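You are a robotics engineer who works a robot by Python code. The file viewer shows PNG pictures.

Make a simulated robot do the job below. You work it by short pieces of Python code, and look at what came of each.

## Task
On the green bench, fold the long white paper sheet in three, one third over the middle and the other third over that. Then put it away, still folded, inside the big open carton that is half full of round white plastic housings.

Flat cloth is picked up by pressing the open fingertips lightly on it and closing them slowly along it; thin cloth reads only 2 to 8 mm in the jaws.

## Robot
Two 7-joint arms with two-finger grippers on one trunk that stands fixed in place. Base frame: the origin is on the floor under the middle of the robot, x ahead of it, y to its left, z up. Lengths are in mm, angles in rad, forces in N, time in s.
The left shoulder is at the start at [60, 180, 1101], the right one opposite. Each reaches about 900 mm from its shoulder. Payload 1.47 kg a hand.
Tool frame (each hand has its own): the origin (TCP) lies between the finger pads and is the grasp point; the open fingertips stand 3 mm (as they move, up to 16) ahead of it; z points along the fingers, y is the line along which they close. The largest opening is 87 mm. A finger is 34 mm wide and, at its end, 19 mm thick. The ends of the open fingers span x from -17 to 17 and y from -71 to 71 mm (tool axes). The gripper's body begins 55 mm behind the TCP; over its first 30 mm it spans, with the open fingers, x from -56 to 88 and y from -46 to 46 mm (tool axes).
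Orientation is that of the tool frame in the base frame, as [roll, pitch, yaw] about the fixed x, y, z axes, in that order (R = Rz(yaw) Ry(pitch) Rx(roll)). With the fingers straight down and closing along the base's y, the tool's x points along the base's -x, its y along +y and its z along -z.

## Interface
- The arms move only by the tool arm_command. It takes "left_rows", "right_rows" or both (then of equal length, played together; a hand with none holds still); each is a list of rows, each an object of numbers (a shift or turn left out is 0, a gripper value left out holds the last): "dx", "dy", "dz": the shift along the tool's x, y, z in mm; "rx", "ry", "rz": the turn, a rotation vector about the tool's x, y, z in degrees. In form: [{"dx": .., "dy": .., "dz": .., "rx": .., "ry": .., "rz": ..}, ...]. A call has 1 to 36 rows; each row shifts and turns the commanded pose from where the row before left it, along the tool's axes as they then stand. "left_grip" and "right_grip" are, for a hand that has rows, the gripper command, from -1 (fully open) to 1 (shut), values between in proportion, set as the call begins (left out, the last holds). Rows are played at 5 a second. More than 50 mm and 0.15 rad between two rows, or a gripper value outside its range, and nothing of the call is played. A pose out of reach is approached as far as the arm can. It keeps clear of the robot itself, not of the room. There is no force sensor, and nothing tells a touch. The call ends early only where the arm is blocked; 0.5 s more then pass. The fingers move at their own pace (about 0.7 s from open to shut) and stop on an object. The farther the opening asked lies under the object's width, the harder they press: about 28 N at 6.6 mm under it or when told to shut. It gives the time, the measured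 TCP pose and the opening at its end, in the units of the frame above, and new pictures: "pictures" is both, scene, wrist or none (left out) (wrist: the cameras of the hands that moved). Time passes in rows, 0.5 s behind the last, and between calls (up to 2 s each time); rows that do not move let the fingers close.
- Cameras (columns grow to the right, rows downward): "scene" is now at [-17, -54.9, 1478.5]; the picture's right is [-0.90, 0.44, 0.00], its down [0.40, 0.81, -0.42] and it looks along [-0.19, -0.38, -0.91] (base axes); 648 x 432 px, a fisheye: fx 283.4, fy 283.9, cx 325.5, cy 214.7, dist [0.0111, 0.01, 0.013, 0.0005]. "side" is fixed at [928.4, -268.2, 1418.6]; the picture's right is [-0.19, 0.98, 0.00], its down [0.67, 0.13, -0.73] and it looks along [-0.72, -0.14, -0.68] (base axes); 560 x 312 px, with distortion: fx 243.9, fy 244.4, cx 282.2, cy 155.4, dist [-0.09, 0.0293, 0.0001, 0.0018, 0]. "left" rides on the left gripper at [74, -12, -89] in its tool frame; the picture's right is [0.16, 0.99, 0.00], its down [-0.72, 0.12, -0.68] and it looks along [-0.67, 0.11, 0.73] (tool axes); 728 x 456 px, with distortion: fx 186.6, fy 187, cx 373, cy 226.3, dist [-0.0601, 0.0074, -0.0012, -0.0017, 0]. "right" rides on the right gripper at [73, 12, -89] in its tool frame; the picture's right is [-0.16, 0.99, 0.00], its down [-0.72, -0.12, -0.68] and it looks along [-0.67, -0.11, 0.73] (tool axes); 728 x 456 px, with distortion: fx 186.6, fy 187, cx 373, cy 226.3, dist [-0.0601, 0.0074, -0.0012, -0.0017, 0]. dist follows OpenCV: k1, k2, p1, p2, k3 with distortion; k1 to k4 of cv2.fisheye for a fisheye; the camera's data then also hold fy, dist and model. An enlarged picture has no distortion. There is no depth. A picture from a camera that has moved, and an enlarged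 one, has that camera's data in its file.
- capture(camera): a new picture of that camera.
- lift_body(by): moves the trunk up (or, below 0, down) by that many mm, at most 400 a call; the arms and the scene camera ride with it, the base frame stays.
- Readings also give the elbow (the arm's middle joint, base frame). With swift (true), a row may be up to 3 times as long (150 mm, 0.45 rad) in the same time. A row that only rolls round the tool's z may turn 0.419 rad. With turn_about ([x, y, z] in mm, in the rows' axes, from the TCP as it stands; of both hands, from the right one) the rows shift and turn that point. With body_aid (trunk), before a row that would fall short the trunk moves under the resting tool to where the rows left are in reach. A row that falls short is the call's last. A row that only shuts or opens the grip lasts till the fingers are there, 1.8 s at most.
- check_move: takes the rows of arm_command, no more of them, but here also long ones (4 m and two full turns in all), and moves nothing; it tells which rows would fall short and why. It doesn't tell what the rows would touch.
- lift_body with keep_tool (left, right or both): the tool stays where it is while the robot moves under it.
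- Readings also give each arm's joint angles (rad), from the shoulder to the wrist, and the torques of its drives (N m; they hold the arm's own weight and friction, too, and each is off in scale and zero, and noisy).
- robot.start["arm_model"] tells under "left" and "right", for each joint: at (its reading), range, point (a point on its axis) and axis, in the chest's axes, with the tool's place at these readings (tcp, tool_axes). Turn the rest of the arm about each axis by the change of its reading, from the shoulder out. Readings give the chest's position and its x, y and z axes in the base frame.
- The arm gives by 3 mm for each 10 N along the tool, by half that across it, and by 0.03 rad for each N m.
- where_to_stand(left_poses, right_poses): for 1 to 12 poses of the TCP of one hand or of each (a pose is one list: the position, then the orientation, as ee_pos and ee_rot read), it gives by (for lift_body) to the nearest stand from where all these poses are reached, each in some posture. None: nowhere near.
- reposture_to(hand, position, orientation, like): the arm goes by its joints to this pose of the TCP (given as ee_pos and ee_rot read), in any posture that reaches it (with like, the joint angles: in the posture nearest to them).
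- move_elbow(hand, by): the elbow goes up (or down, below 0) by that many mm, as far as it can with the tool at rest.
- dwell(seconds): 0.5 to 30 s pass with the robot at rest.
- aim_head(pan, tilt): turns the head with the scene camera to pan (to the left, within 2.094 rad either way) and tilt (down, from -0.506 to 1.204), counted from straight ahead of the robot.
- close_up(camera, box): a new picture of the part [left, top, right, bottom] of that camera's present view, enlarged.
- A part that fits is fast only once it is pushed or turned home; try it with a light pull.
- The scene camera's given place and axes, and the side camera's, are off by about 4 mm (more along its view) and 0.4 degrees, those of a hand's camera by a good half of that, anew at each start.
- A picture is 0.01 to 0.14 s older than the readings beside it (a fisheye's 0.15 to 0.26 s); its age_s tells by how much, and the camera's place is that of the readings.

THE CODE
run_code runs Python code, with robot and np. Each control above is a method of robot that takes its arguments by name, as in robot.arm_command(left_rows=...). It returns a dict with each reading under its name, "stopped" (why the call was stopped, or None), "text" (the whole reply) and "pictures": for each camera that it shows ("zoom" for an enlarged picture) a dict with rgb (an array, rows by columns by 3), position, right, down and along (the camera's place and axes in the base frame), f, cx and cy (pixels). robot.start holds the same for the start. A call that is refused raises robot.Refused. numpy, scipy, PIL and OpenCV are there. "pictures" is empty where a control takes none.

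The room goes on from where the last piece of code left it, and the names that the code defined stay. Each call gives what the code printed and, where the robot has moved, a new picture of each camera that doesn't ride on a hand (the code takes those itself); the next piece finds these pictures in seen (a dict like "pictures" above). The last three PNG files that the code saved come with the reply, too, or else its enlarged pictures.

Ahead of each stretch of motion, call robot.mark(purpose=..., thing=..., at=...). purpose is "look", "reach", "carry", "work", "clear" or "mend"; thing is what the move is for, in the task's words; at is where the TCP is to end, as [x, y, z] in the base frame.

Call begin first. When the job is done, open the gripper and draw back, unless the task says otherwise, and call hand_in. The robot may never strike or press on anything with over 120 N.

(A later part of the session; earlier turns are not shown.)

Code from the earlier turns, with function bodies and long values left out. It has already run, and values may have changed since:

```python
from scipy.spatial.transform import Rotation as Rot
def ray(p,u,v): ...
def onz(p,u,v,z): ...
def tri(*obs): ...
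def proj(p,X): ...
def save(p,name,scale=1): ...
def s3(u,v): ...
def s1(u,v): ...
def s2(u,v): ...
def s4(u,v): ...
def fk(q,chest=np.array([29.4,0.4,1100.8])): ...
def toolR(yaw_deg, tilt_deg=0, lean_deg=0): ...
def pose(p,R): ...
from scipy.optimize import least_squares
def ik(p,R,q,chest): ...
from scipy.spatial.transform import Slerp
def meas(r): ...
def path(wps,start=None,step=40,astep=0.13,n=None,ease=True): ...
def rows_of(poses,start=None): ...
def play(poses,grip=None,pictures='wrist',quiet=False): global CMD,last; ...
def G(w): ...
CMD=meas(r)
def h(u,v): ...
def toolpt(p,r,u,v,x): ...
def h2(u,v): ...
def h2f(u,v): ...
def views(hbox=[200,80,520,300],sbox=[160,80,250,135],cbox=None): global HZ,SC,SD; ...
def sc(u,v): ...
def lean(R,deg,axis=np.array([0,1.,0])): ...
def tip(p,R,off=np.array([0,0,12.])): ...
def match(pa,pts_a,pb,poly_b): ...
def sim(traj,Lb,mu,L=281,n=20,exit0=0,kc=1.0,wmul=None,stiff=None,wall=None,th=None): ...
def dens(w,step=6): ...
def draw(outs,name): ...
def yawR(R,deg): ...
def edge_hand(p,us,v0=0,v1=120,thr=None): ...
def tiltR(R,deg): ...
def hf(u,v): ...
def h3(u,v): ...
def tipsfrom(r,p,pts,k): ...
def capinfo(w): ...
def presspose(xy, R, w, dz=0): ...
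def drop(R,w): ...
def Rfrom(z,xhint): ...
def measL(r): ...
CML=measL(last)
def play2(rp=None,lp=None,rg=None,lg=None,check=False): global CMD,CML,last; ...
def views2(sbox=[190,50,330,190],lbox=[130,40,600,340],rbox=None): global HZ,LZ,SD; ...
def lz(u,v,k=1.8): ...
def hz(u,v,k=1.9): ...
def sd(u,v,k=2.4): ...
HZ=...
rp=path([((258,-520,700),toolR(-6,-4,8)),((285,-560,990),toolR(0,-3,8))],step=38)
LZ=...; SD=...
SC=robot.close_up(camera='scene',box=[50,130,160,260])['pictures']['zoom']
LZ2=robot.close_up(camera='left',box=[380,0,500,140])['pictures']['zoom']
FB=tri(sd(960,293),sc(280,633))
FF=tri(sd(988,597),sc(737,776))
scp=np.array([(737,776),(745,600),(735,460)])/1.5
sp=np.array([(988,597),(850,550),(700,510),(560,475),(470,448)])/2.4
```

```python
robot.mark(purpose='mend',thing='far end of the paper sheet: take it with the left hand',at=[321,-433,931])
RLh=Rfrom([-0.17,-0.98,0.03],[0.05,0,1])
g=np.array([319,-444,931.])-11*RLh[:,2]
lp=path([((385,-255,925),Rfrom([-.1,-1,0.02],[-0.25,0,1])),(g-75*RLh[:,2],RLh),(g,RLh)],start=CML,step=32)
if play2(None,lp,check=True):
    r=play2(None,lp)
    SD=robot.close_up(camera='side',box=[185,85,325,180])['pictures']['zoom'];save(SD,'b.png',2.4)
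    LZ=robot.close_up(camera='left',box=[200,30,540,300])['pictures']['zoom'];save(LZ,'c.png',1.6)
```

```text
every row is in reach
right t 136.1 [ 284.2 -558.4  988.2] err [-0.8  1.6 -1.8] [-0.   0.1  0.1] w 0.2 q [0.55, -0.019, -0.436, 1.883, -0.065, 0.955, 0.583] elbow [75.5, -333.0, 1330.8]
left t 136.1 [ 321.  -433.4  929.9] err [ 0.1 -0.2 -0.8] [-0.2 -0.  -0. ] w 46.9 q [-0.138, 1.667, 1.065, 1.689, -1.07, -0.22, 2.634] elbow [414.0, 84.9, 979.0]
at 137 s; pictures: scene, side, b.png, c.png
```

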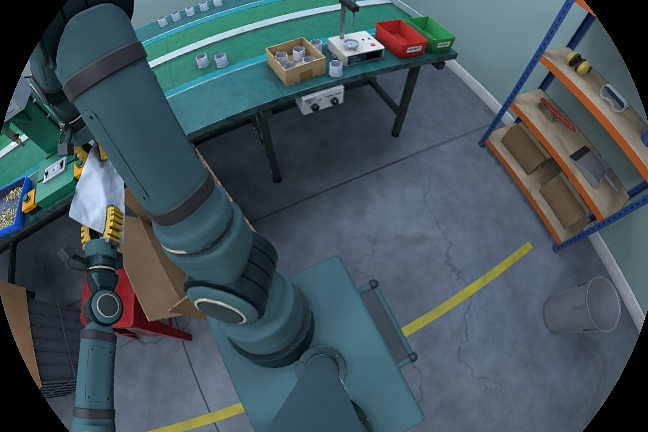

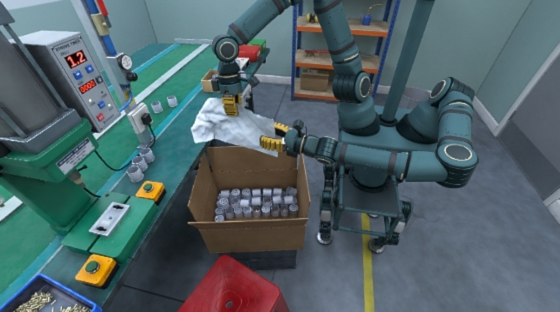

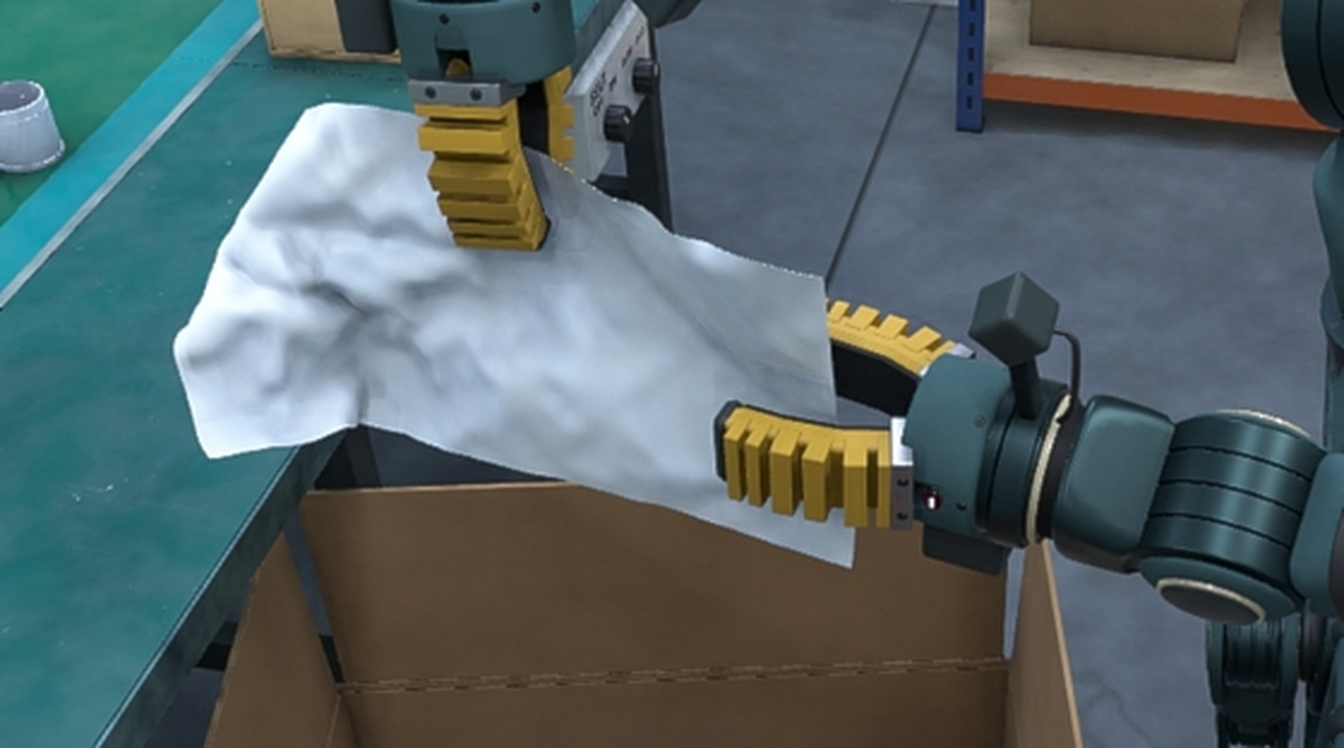

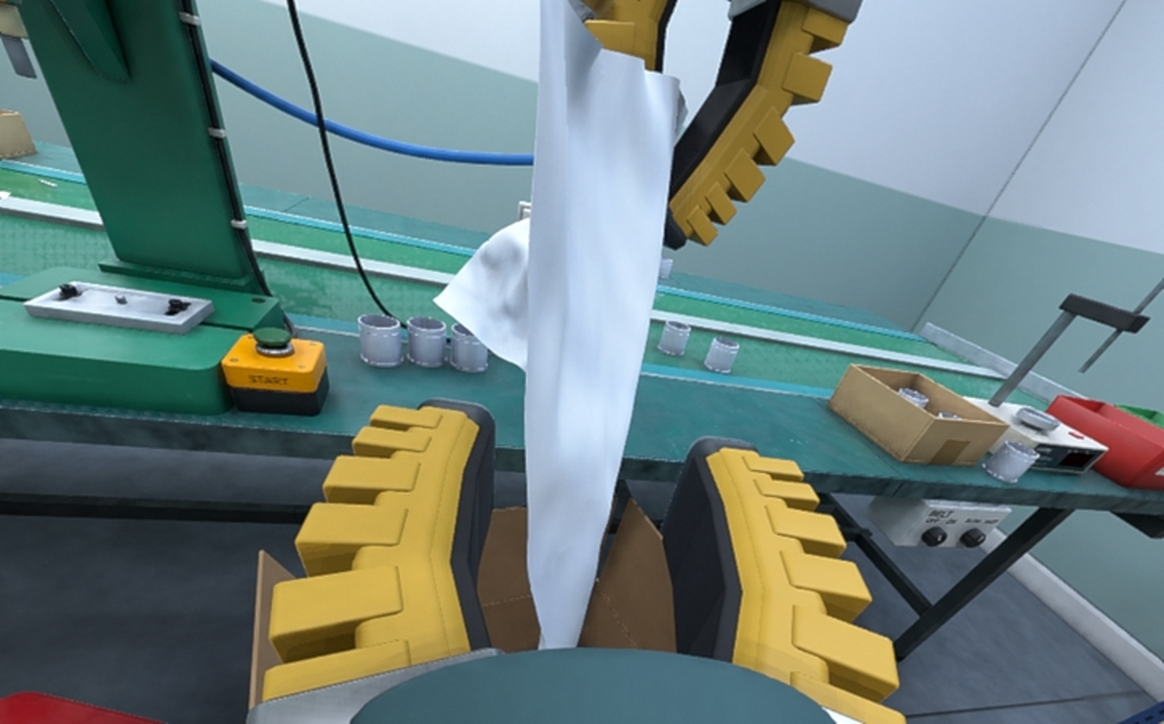

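```python
r=play2(None,[CML],lg=1)
p,Rc=CMD
r=play2([(p,Rc),(p,Rc),(p,Rc),(p-12*Rc[:,2],Rc),(p-30*Rc[:,2],Rc)],None,rg=-1)
SD=robot.close_up(camera='side',box=[185,85,325,180])['pictures']['zoom'];save(SD,'b.png',2.4)
HF=robot.capture(camera='right')['pictures']['right'];save(HF,'a.png',1.6)
```

```text
right t 140.1 [ 284.4 -558.4  988.1] err [-0.6  1.6 -1.9] [-0.   0.1  0.2] w 0.2 q [0.55, -0.019, -0.436, 1.883, -0.065, 0.955, 0.583] elbow [72.2, -330.4, 1331.8]
left t 140.1 [ 321.2 -433.2  929.7] err [ 0.3 -0.  -1. ] [-0.2 -0.   0. ] w 0.2 q [-0.138, 1.665, 1.063, 1.691, -1.068, -0.222, 2.632] elbow [412.0, 85.3, 979.2]
right t 142.4 [ 281.8 -561.  1017.8] err [ 1.   0.6 -1.9] [-0.   0.1  0.1] w 86.8 q [0.541, -0.059, -0.426, 1.836, -0.087, 1.038, 0.602] elbow [62.8, -323.7, 1336.0]
left t 142.4 [ 321.2 -433.3  929.8] err [ 0.3 -0.1 -0.9] [-0.2 -0.   0.1] w 0.2 q [-0.138, 1.665, 1.063, 1.689, -1.068, -0.222, 2.632] elbow [412.0, 85.3, 979.2]
at 144 s; pictures: scene, side, b.png, a.png
```

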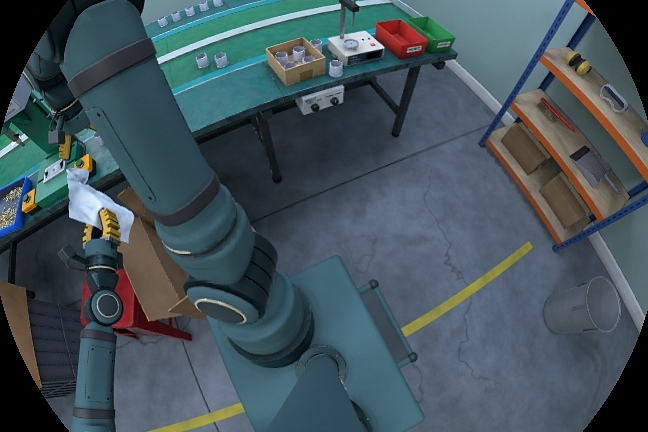

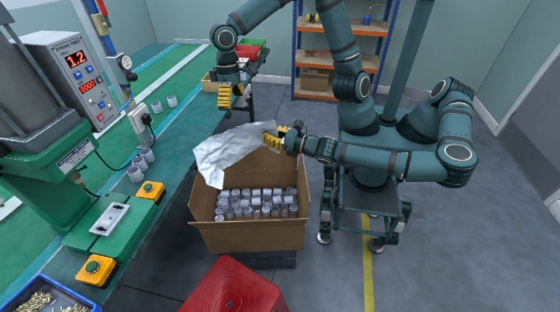

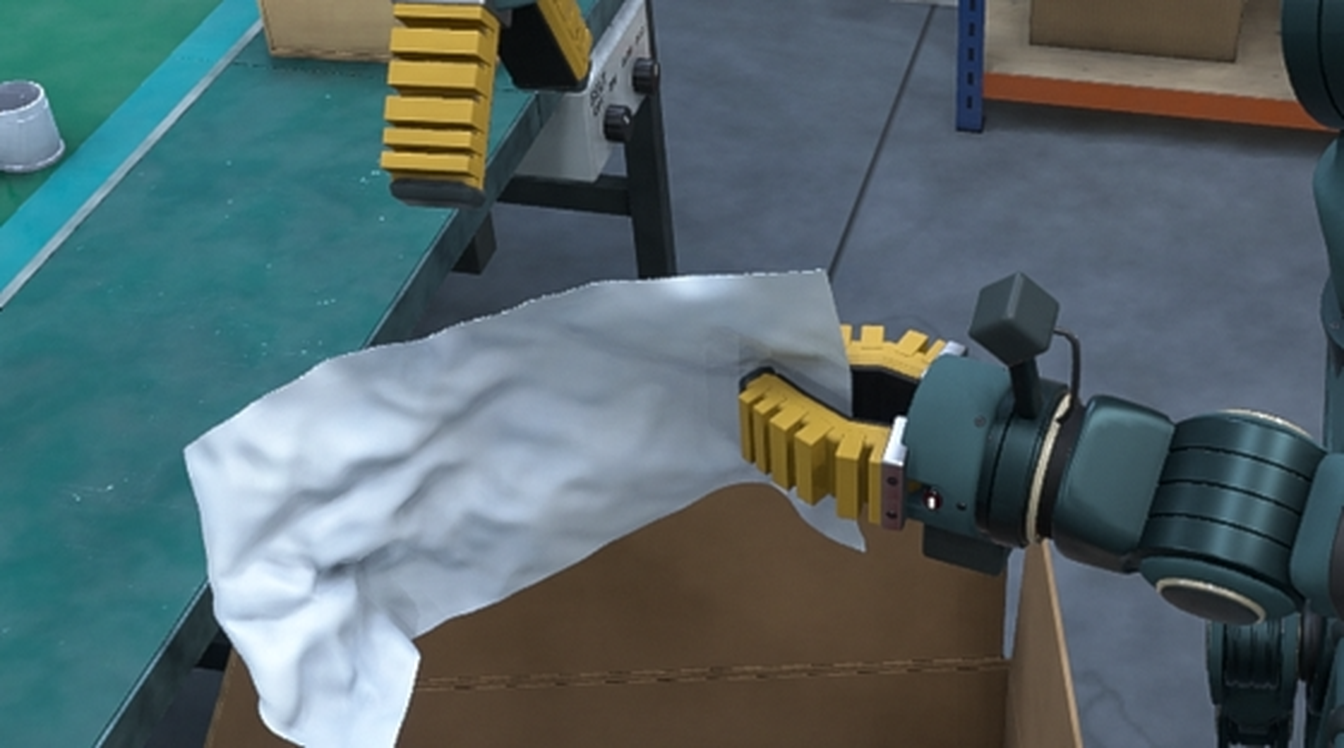

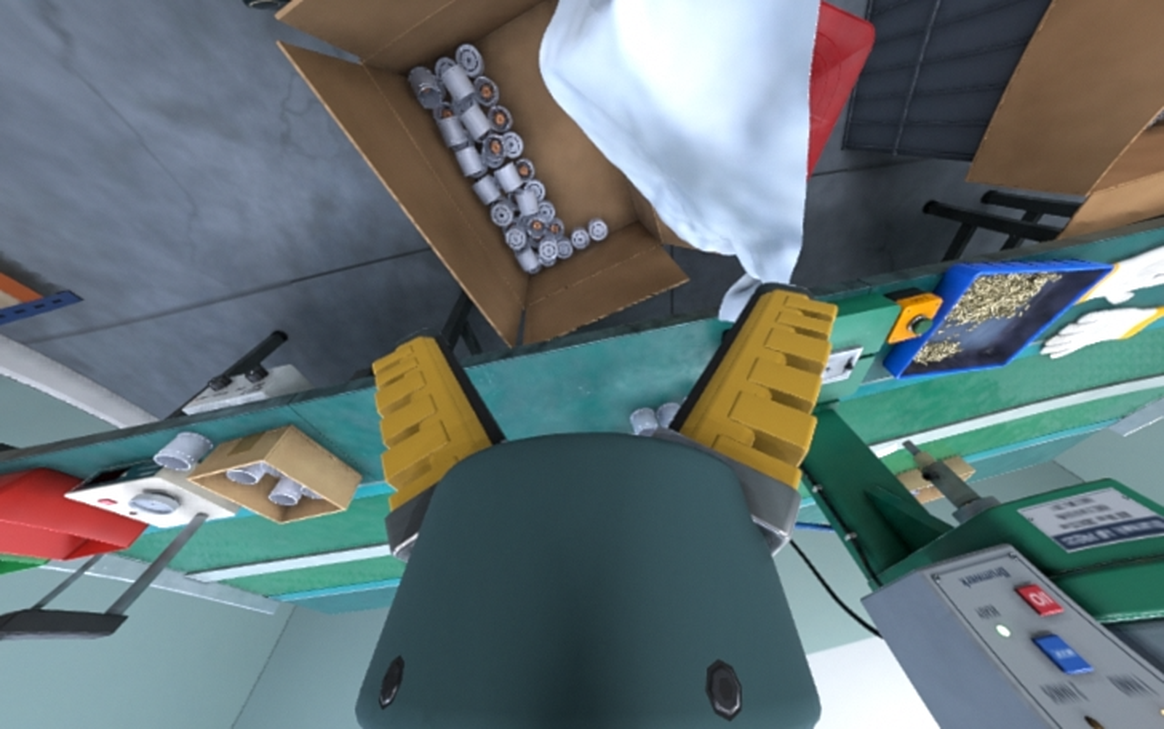

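```python
print(CMD, CML)
P={c:robot.capture(camera=c)['pictures'][c] for c in ['scene','side','left','right']}
save(P['side'],'SD.png',2.4); save(P['scene'],'SC.png',1.9); save(P['left'],'LZ.png',1.8)
```

```text
(array([ 280.83052893, -561.57007869, 1019.66732822]), array([[-7.28375732e-03,  9.90268069e-01,  1.38982369e-01],
       [ 9.98629535e-01, -2.16840434e-18,  5.23359562e-02],
       [ 5.18266263e-02,  1.39173101e-01, -9.88910941e-01]])) (array([ 320.8792309 , -433.16678656,  930.66837102]), array([[ 0.05363667, -0.98383794, -0.17083917],
       [ 0.02125693,  0.17217164, -0.98483759],
       [ 0.99833424,  0.0491919 ,  0.03014809]]))
at 146 s; pictures: SD.png, SC.png, LZ.png
```

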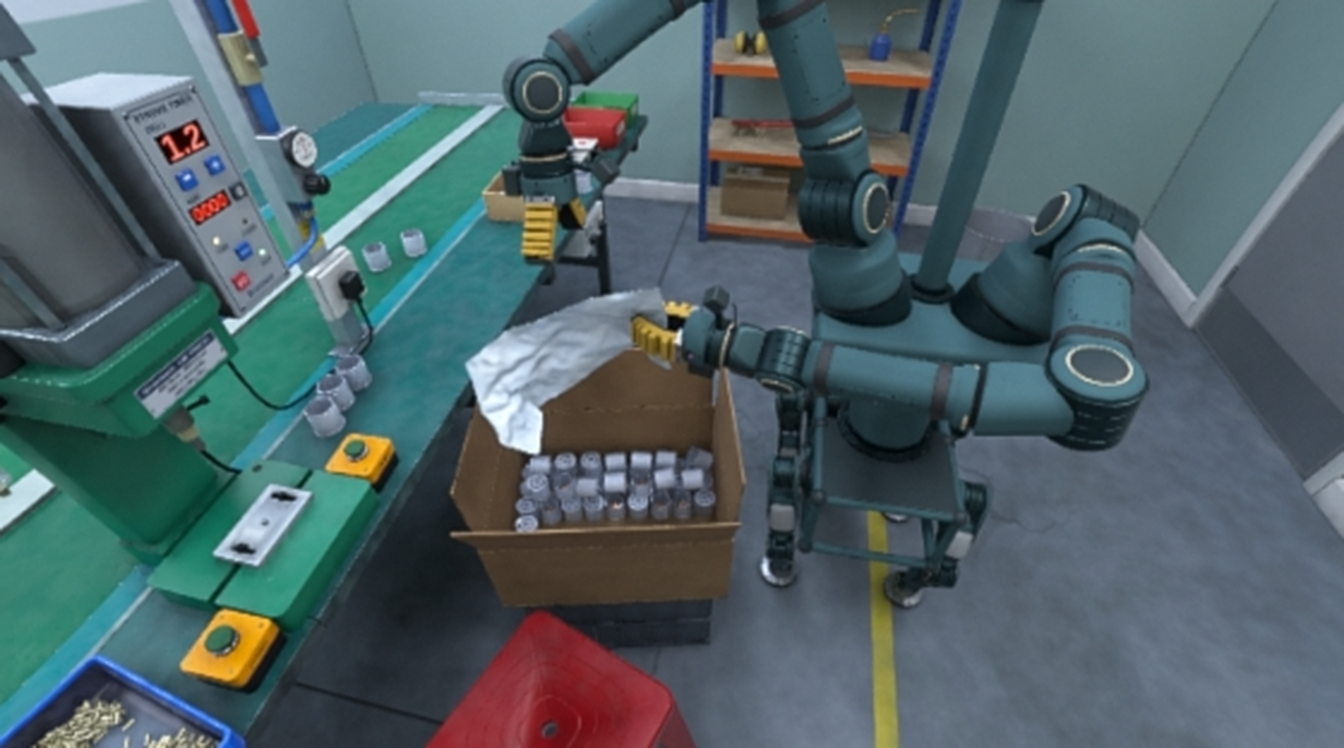

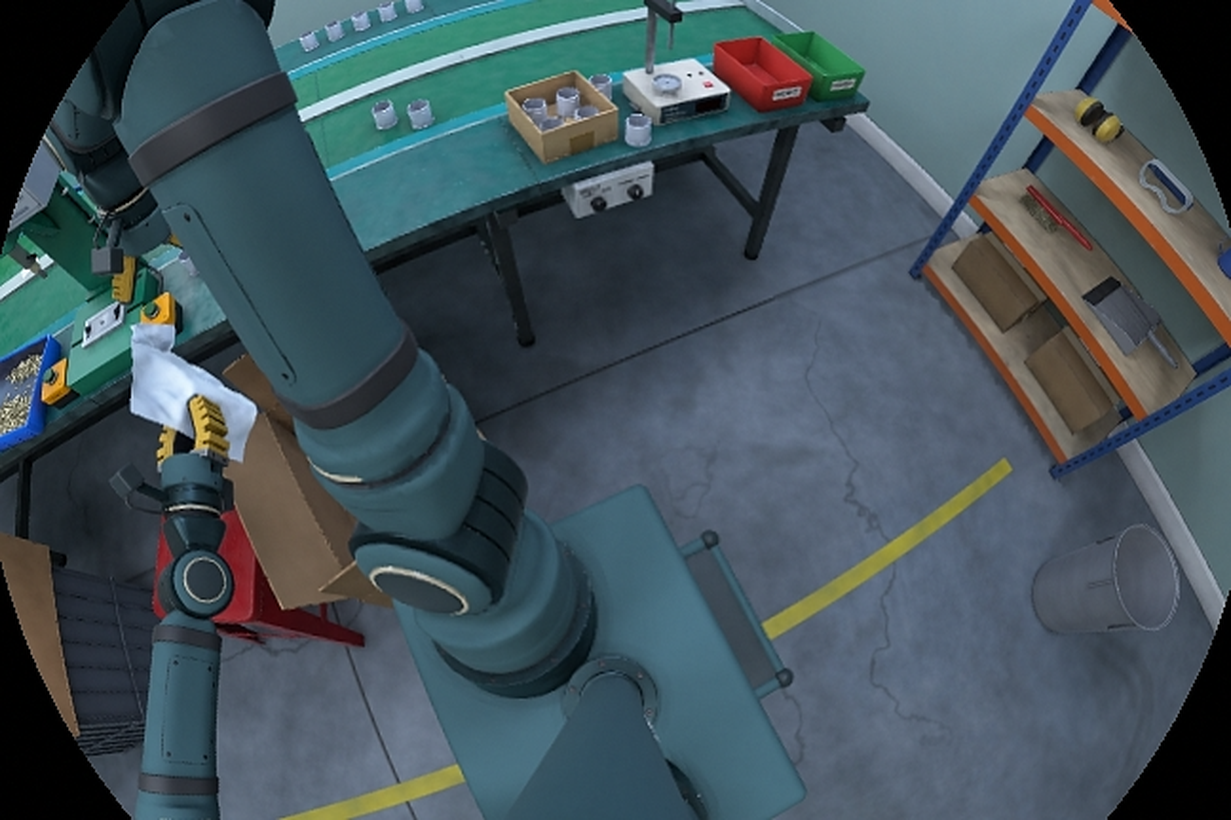

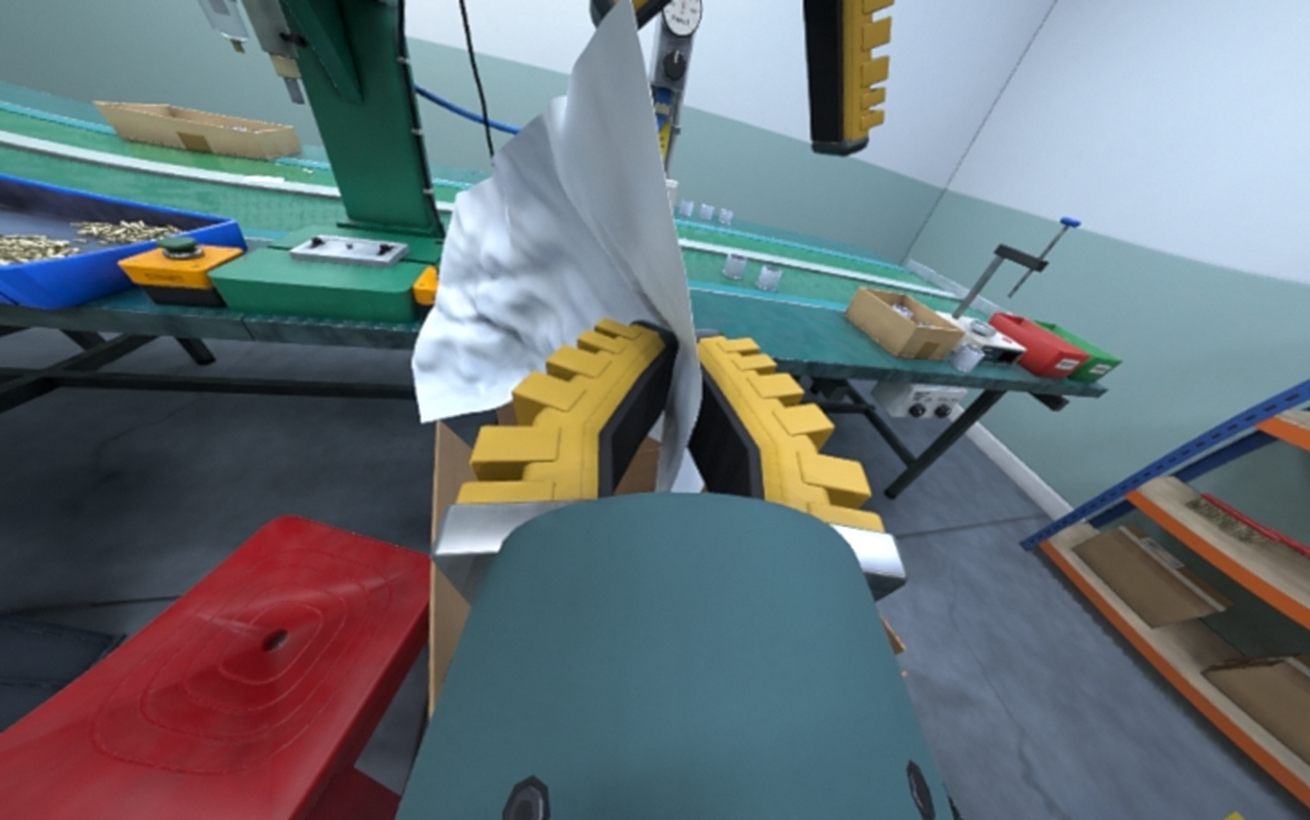

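```python
views2(sbox=[180,105,300,200],lbox=[200,0,440,290],rbox=[100,0,640,400])
print(SD['rgb'].shape,LZ['rgb'].shape,HZ['rgb'].shape)
```

```text
(312, 560, 3) (453, 728, 3) (453, 728, 3)
at 150 s; pictures: a.png, b.png, c.png
```

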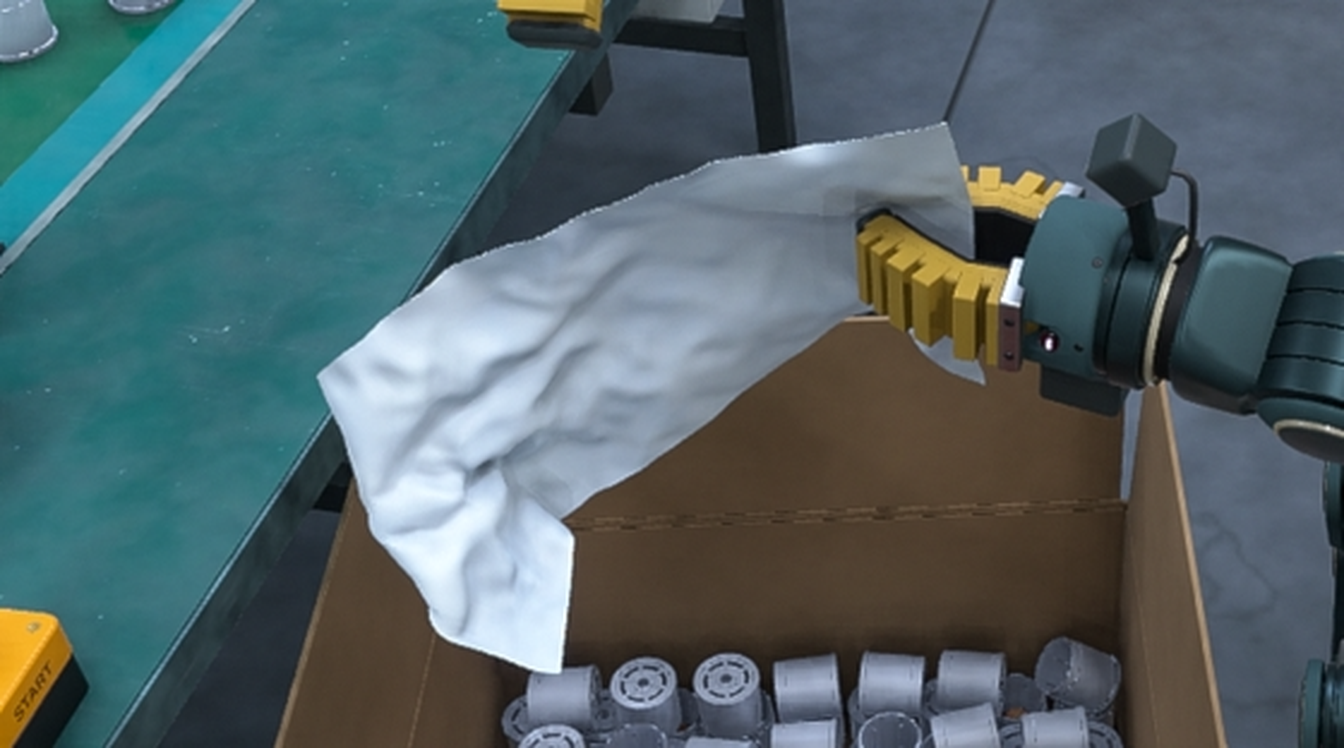

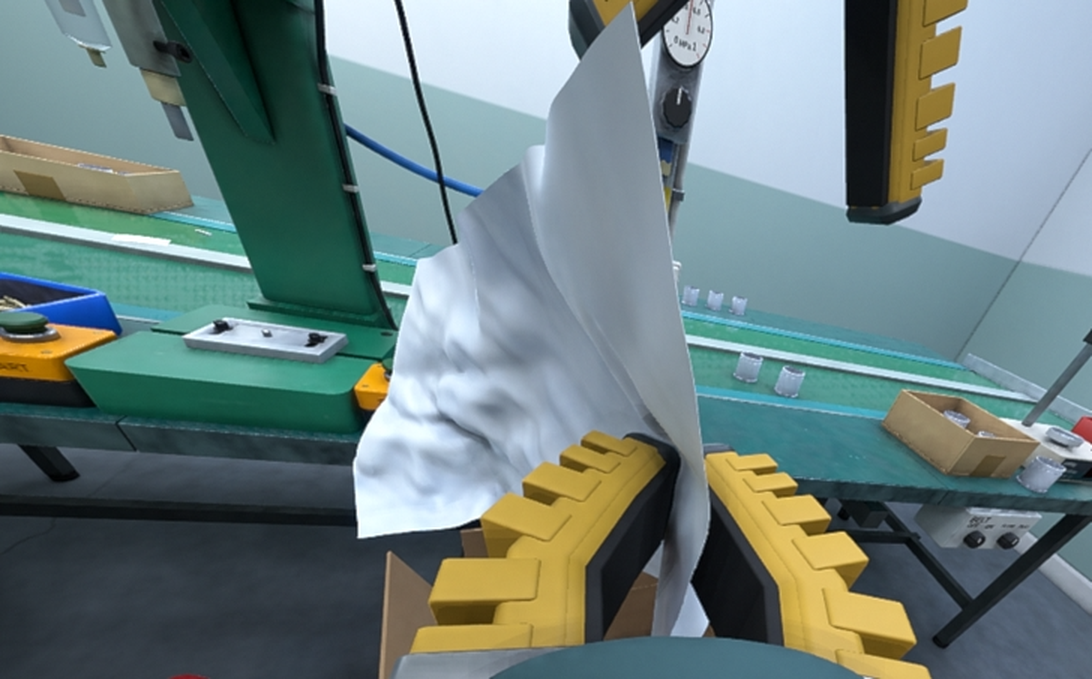

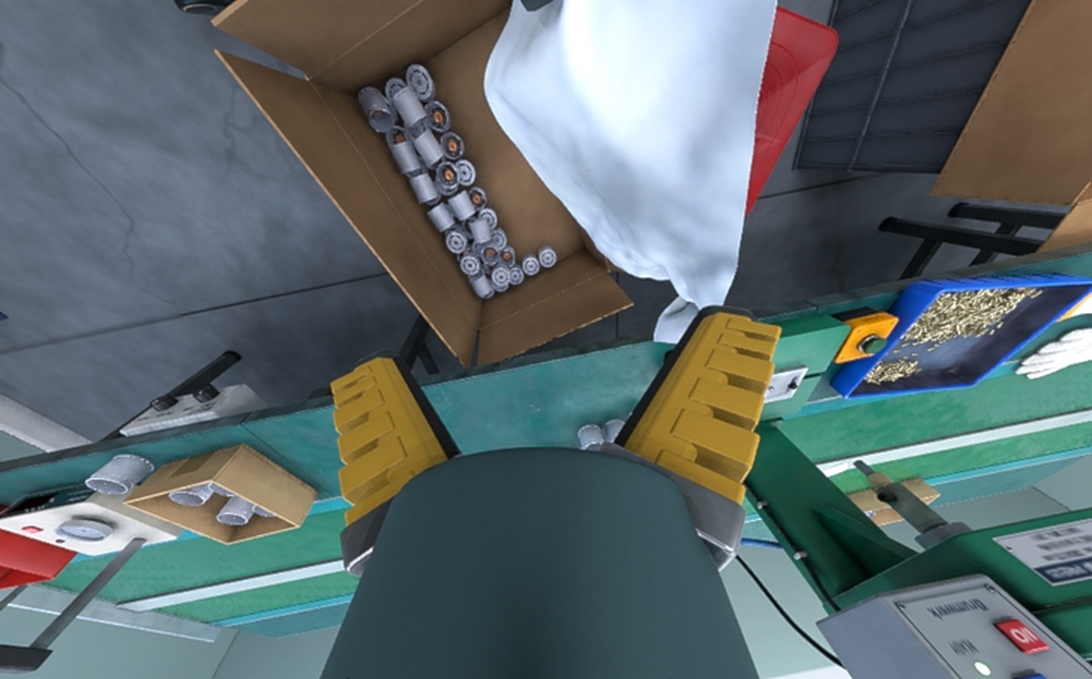

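```python
for nm,a,b in [('top corner B',(318,376),(418,260)),('bottom corner',(560,673),(358,538)),('kink',(435,630),(355,455)),('A top',(946,123),(632,3)),('top mid',(450,268),(465,210))]:
    print(nm,tri(sd(*a),lz(*b,k=1.5)))
# outlines
sdpoly=[(946,123),(810,144),(715,162),(580,215),(535,238),(450,268),(380,322),(318,376),(345,445),(370,530),(425,600),(435,630),(560,673),(573,535),(562,518),(600,492),(690,435),(780,360),(860,312),(985,383)]
for X in [tri(sd(318,376),lz(418,260,k=1.5))[0],tri(sd(560,673),lz(358,538,k=1.5))[0],tri(sd(435,630),lz(355,455,k=1.5))[0]]:
    print(X,proj(HZ,X)*1.5)
```

```text
top corner B (array([ 441.2, -636.1,  934.1]), [8.5, 8.5])
bottom corner (array([ 472.5, -548.2,  802.9]), [3.8, 3.8])
kink (array([ 481.8, -593. ,  832.2]), [4.2, 4.2])
A top (array([ 348.2, -403.3, 1010.3]), [0.8, 0.8])
top mid (array([ 404.8, -589.2,  966.7]), [8.8, 8.8])
[ 441.2 -636.1  934.1] [[738.84701971 340.26035905]]
[ 472.5 -548.2  802.9] [[706.58258839 190.87341798]]
[ 481.8 -593.   832.2] [[723.11195245 244.60084027]]
at 150 s; pictures: none, as the robot has not moved
```

```python
am=robot.start['arm_model']
chest=np.array([30,0.4,1001.])
def mkarm(side):
    A=am[side];PT_=np.array(A['point'],float);AX_=np.array(A['axis'],float);AX_/=np.linalg.norm(AX_,axis=1)[:,None];q0_=np.array(A['at']);RN=np.array(A['range'])
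    def fk_(q):
        R=np.eye(3);t=np.zeros(3);pts=[]
        for i in range(7):
            pts.append(R@PT_[i]+t+chest);Ri=Rot.from_rotvec(AX_[i]*(q[i]-q0_[i])).as_matrix();t=R@(PT_[i]-Ri@PT_[i])+t;R=R@Ri
        return R@np.array(A['tcp'])+t+chest,R@np.array(A['tool_axes']).T,np.array(pts)
    def ik_(p,R,q):
        def f(x):
            a,b,_=fk_(x);return np.r_[a-p,300*Rot.from_matrix(b@R.T).as_rotvec(),1.0*(x-q)]
        s=least_squares(f,np.clip(q,RN[:,0]+.03,RN[:,1]-.03),bounds=(RN[:,0]+.02,RN[:,1]-.02));return s.x,np.linalg.norm(s.fun[:6])
    return fk_,ik_
fkR,ikR=mkarm('right');fkL,ikL=mkarm('left')
qR=np.array(last['right_joint angles']);qL=np.array(last['left_joint angles'])
print(fkR(qR)[0],fkL(qL)[0])
def chain(ikf,fkf,q,start,wps):
    for w in wps:
        ps=path([w],start=start,step=60,astep=.25);start=w;mx=0
        for p,R in ps:
            q,e=ikf(p,R,q);mx=max(mx,e)
        print(np.round(w[0]),'q',q.round(2),'maxerr',round(mx,1),'elbow',fkf(q)[2][3].round())
    return q
for sx in (-1,1):
    print('tool x sign',sx)
    xh=np.array([.87,-.5,0])*sx
    chain(ikR,fkR,qR,CMD,[(np.array([280,-460,1000.]),Rfrom([.5,.87,-.6],xh)),(np.array([325,-360,950.]),Rfrom([.5,.87,-.2],xh)),(np.array([300,-500,1000.]),Rfrom([0,0,-1],[sx,0,0])),(np.array([200,-780,780.]),Rfrom([0,-.8,-.6],[sx,0,0]))])
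print('left')
chain(ikL,fkL,qL,CML,[(np.array([470,-110,950.]),Rfrom([-.5,-.87,.05],[-1,0,0])),(np.array([300,-500,850.]),Rfrom([0,-1,0],[-1,0,0])),(np.array([200,-668,775.]),Rfrom([0.05,-1,-.1],[-1,0,0]))])
```

```text
[ 281.05821916 -561.15909325 1020.5552842 ] [ 321.93770358 -433.06546394  932.22870592]
tool x sign -1
[ 280. -460. 1000.] q [ 0.65  0.12 -0.61  1.95  0.67  1.57 -1.  ] maxerr 0.0 elbow [ 107. -360. 1316.]
[ 325. -360.  950.] q [ 0.64  0.29 -0.51  2.2   0.95  1.58 -1.26] maxerr 0.0 elbow [ 158. -385. 1287.]
[ 300. -500. 1000.] q [ 0.42 -0.09 -0.33  1.99 -0.33  1.01 -0.61] maxerr 0.0 elbow [  58. -316. 1340.]
[ 200. -780.  780.] q [ 1.18  0.58 -0.12  1.86 -2.67  0.59  1.32] maxerr 0.0 elbow [ 144. -478. 1194.]
tool x sign 1
[ 280. -460. 1000.] q [ 0.66  0.12 -0.59  1.95  0.67  1.57  2.14] maxerr 0.0 elbow [ 106. -360. 1316.]
[ 325. -360.  950.] q [ 0.65  0.29 -0.5   2.2   0.95  1.57  1.89] maxerr 0.0 elbow [ 156. -386. 1287.]
[ 300. -500. 1000.] q [ 0.43 -0.09 -0.32  1.99 -0.33  1.01  2.53] maxerr 0.0 elbow [  58. -316. 1340.]
[ 200. -780.  780.] q [ 0.43  1.06 -1.28  1.86 -0.36 -0.53  2.87] maxerr 0.0 elbow [ 338. -395. 1100.]
left
[ 470. -110.  950.] q [ 0.61  2.02  1.75  1.68 -0.8   1.22  0.48] maxerr 0.0 elbow [351. 278. 802.]
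[ 300. -500.  850.] q [-0.2   2.04  1.3   1.48 -2.84  0.21  2.47] maxerr 34.5 elbow [367.  28. 872.]
[ 200. -668.  775.] q [-1.05  2.04  1.16  0.54 -2.84  0.09  2.98] maxerr 59.2 elbow [ 188. -156.  935.]
at 150 s; pictures: none, as the robot has not moved
```

```python
ax=np.array([-.5,-.866,0])
RL1=Rfrom(ax+[0,0,.0],[-1,0,0]);L1=(np.array([450,-200,960.]),RL1)
Rmid=Slerp([0,1],Rot.from_matrix([CML[1],RL1]))([.35]).as_matrix()[0]
RR1=Rfrom(-ax+[0,0,-.35],[-.866,.5,0]);R1=(np.array([235,-572,985.]),RR1)
lp=path([(np.array([385,-320,945.]),Rmid),L1],start=CML,n=16)
rp=path([R1],start=CMD,n=16)
S=np.array([[441,-636,934],[472,-548,803],[482,-593,832],[405,-589,967],[348,-403,1010]],float)
St=(S-CML[0])@CML[1]
print(St.round())
for (p,R),(p2,R2) in list(zip(lp,rp))[::2]:
    W=St@R.T+p;F=np.array([p2+R2@np.array([0,s*55,z]) for s in(-1,1) for z in(0,-50)])
    print(np.linalg.norm(W[:,None]-F[None],axis=2).min().round(),W[0].round(),W[1].round())
play2(rp,lp,check=True)
# whole way on
rp2=[R1,(np.array([310,-445,950.]),Rfrom(-ax+[0,0,-.1],[-.866,.5,0])),(np.array([330,-480,1050.]),Rfrom([0,0,-1],[-1,0,0])),(np.array([200,-780,780.]),Rfrom([0,-.8,-.6],[-1,0,0]))]
lp2=[L1,L1,(np.array([360,-380,900.]),Rfrom([-.2,-1,0],[-1,0,0])),(np.array([200,-668,775.]),Rfrom([0.0,-1,-.15],[-1,0,0]))]
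play2(rp2,lp2,check=True)
```

```text
[[   5. -153.  179.]
 [-122. -175.   83.]
 [ -93. -191.  127.]
 [  37. -108.  140.]
 [  81.  -18.  -32.]]
93.0 [ 446. -624.  945.] [ 484. -539.  815.]
101.0 [ 460. -579.  989.] [ 527. -504.  863.]
127.0 [ 462. -536. 1028.] [ 556. -473.  914.]
154.0 [ 453. -499. 1061.] [ 571. -447.  965.]
178.0 [ 438. -461. 1087.] [ 574. -419. 1014.]
199.0 [ 417. -425. 1105.] [ 567. -391. 1059.]
221.0 [ 392. -390. 1114.] [ 549. -364. 1097.]
240.0 [ 363. -359. 1114.] [ 522. -339. 1128.]
every row is in reach
left hand would fall short: row 4 (row 4: the arm would meet the other arm; short by 9.0 mm and 0.0 rad; no clear posture reaches the last pose from here; with body_aid the robot looks for a place from which the rows are in reach)
at 152 s; pictures: scene, side
```

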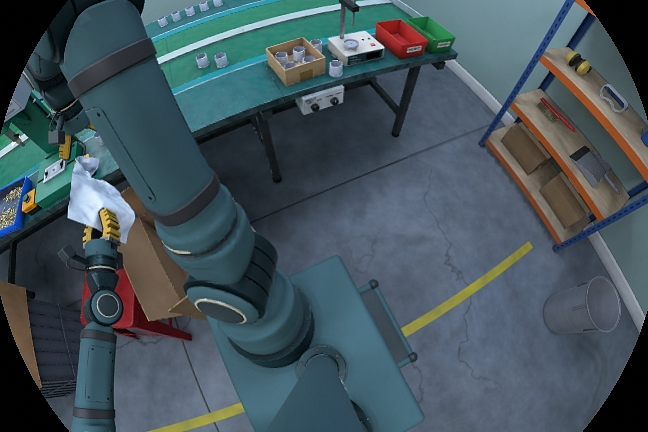

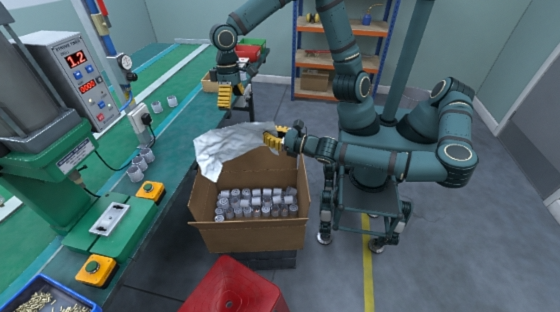

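```python
robot.mark(purpose='mend',thing='paper sheet: level it and bring the right hand to its free end',at=[235,-572,985])
r=play2(rp,lp)
views2(sbox=[190,70,350,190],lbox=[150,0,600,330],rbox=[150,20,600,330])
```

```text
right t 155.7 [ 232.8 -573.1  984.8] err [-2.2 -1.1 -0.2] [ 0.4  0.2 -0.2] w 86.8 q [1.052, 0.454, -0.496, 1.522, 0.763, 2.007, -1.14] elbow [137.2, -450.3, 1233.8]
left t 155.7 [ 449.5 -199.6  959.5] err [-0.5  0.4 -0.5] [-0.1  0.2  0.1] w 0.2 q [0.443, 1.824, 1.518, 1.648, -0.607, 0.927, 0.374] elbow [392.4, 257.8, 875.8]
at 157 s; pictures: scene, side, a.png, b.png, c.png
```

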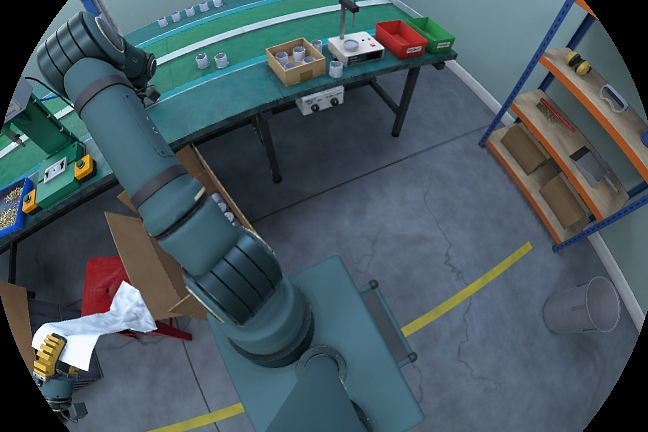

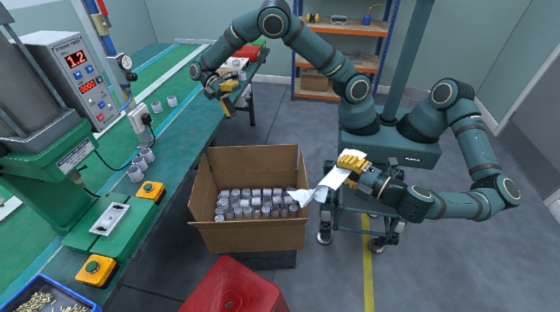

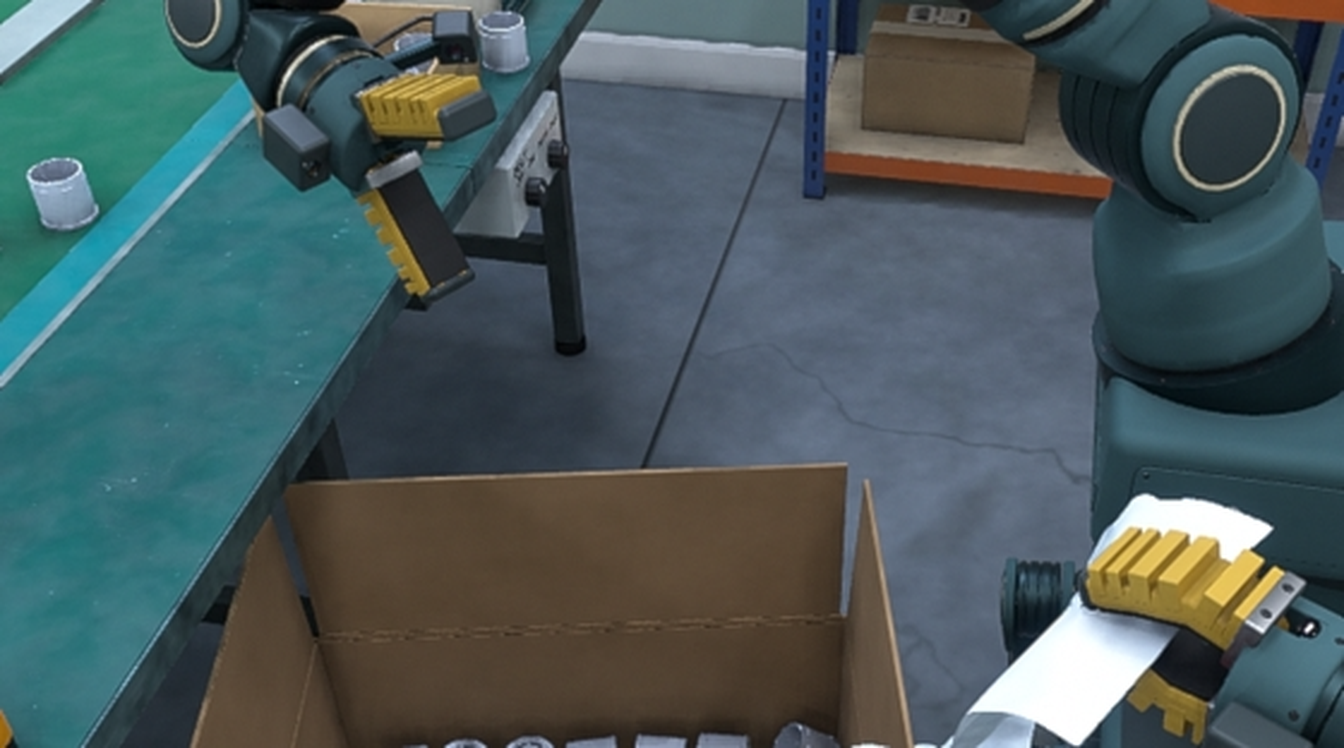

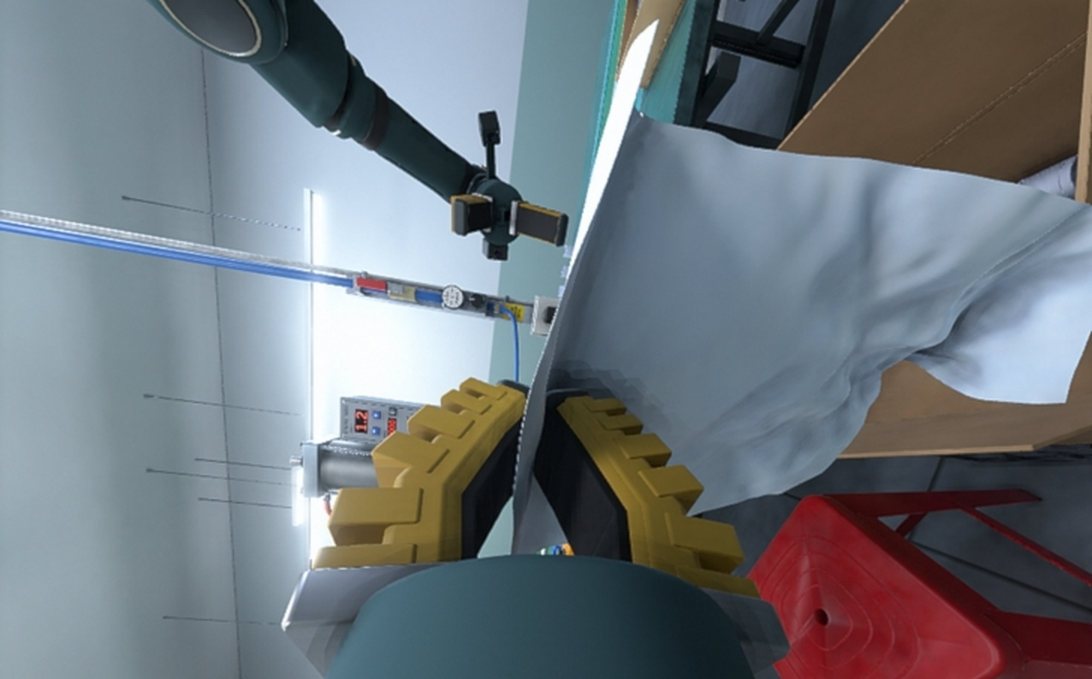

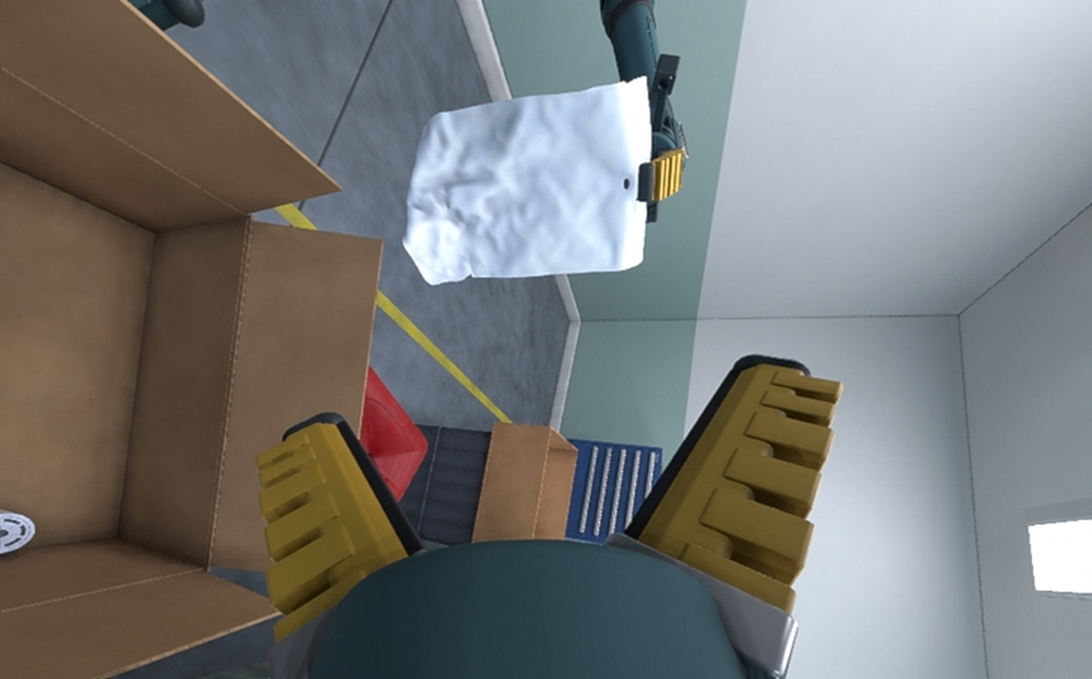

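```python
views2(sbox=[275,140,385,220],lbox=[340,0,728,330],rbox=[300,40,460,170])
SC=robot.close_up(camera='scene',box=[20,260,180,390])['pictures']['zoom']
```

```text
at 157 s; pictures: a.png, b.png, c.png
```

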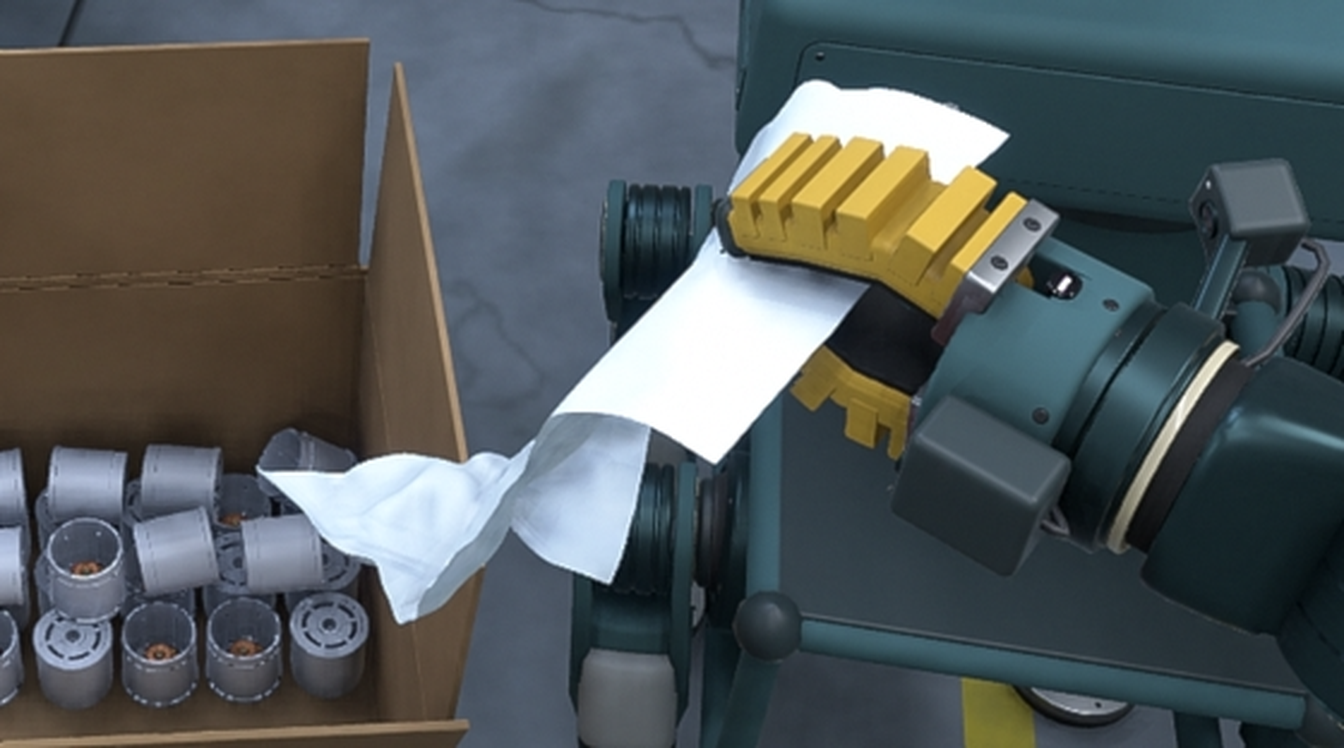

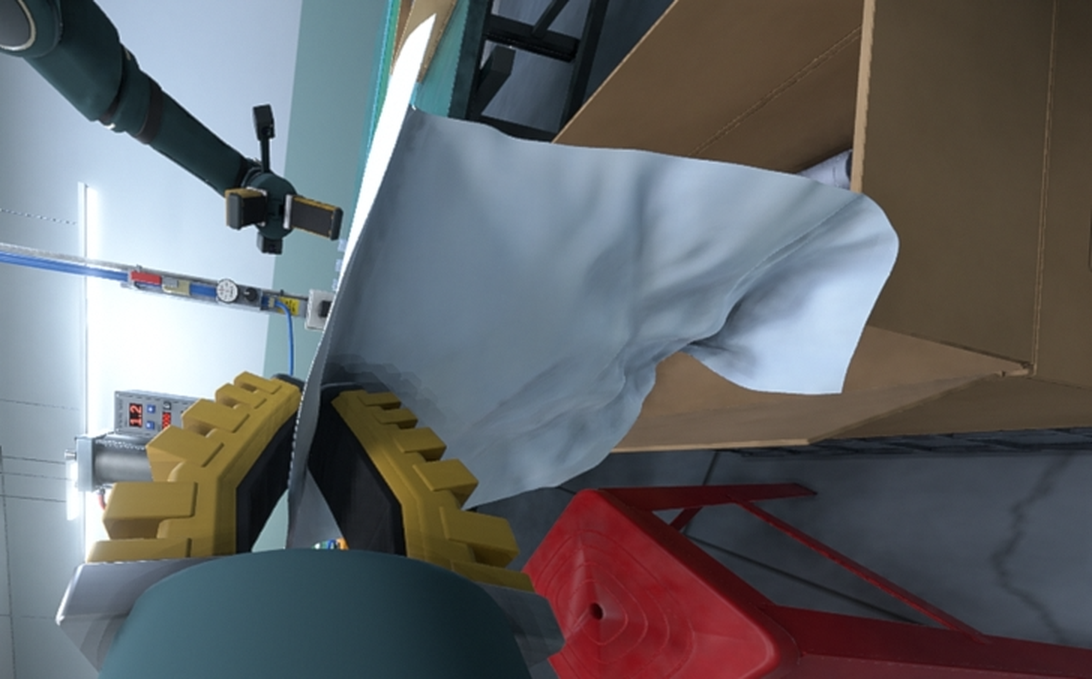

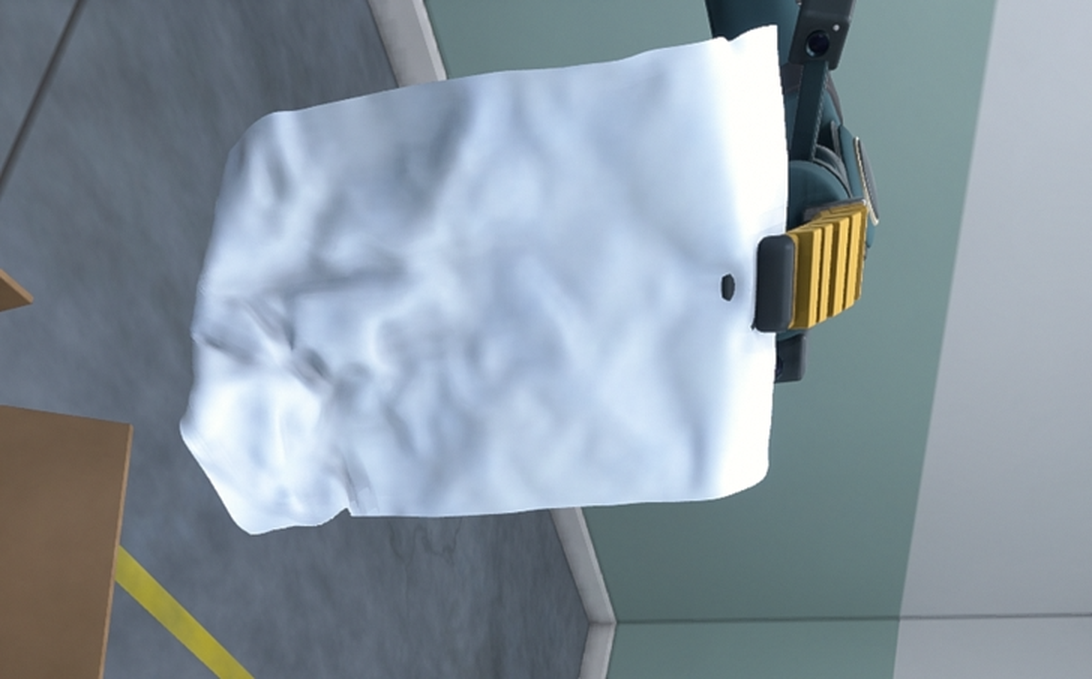

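```python
save(SC,'d.png',1.8)
```

```text
at 157 s; pictures: d.png
```

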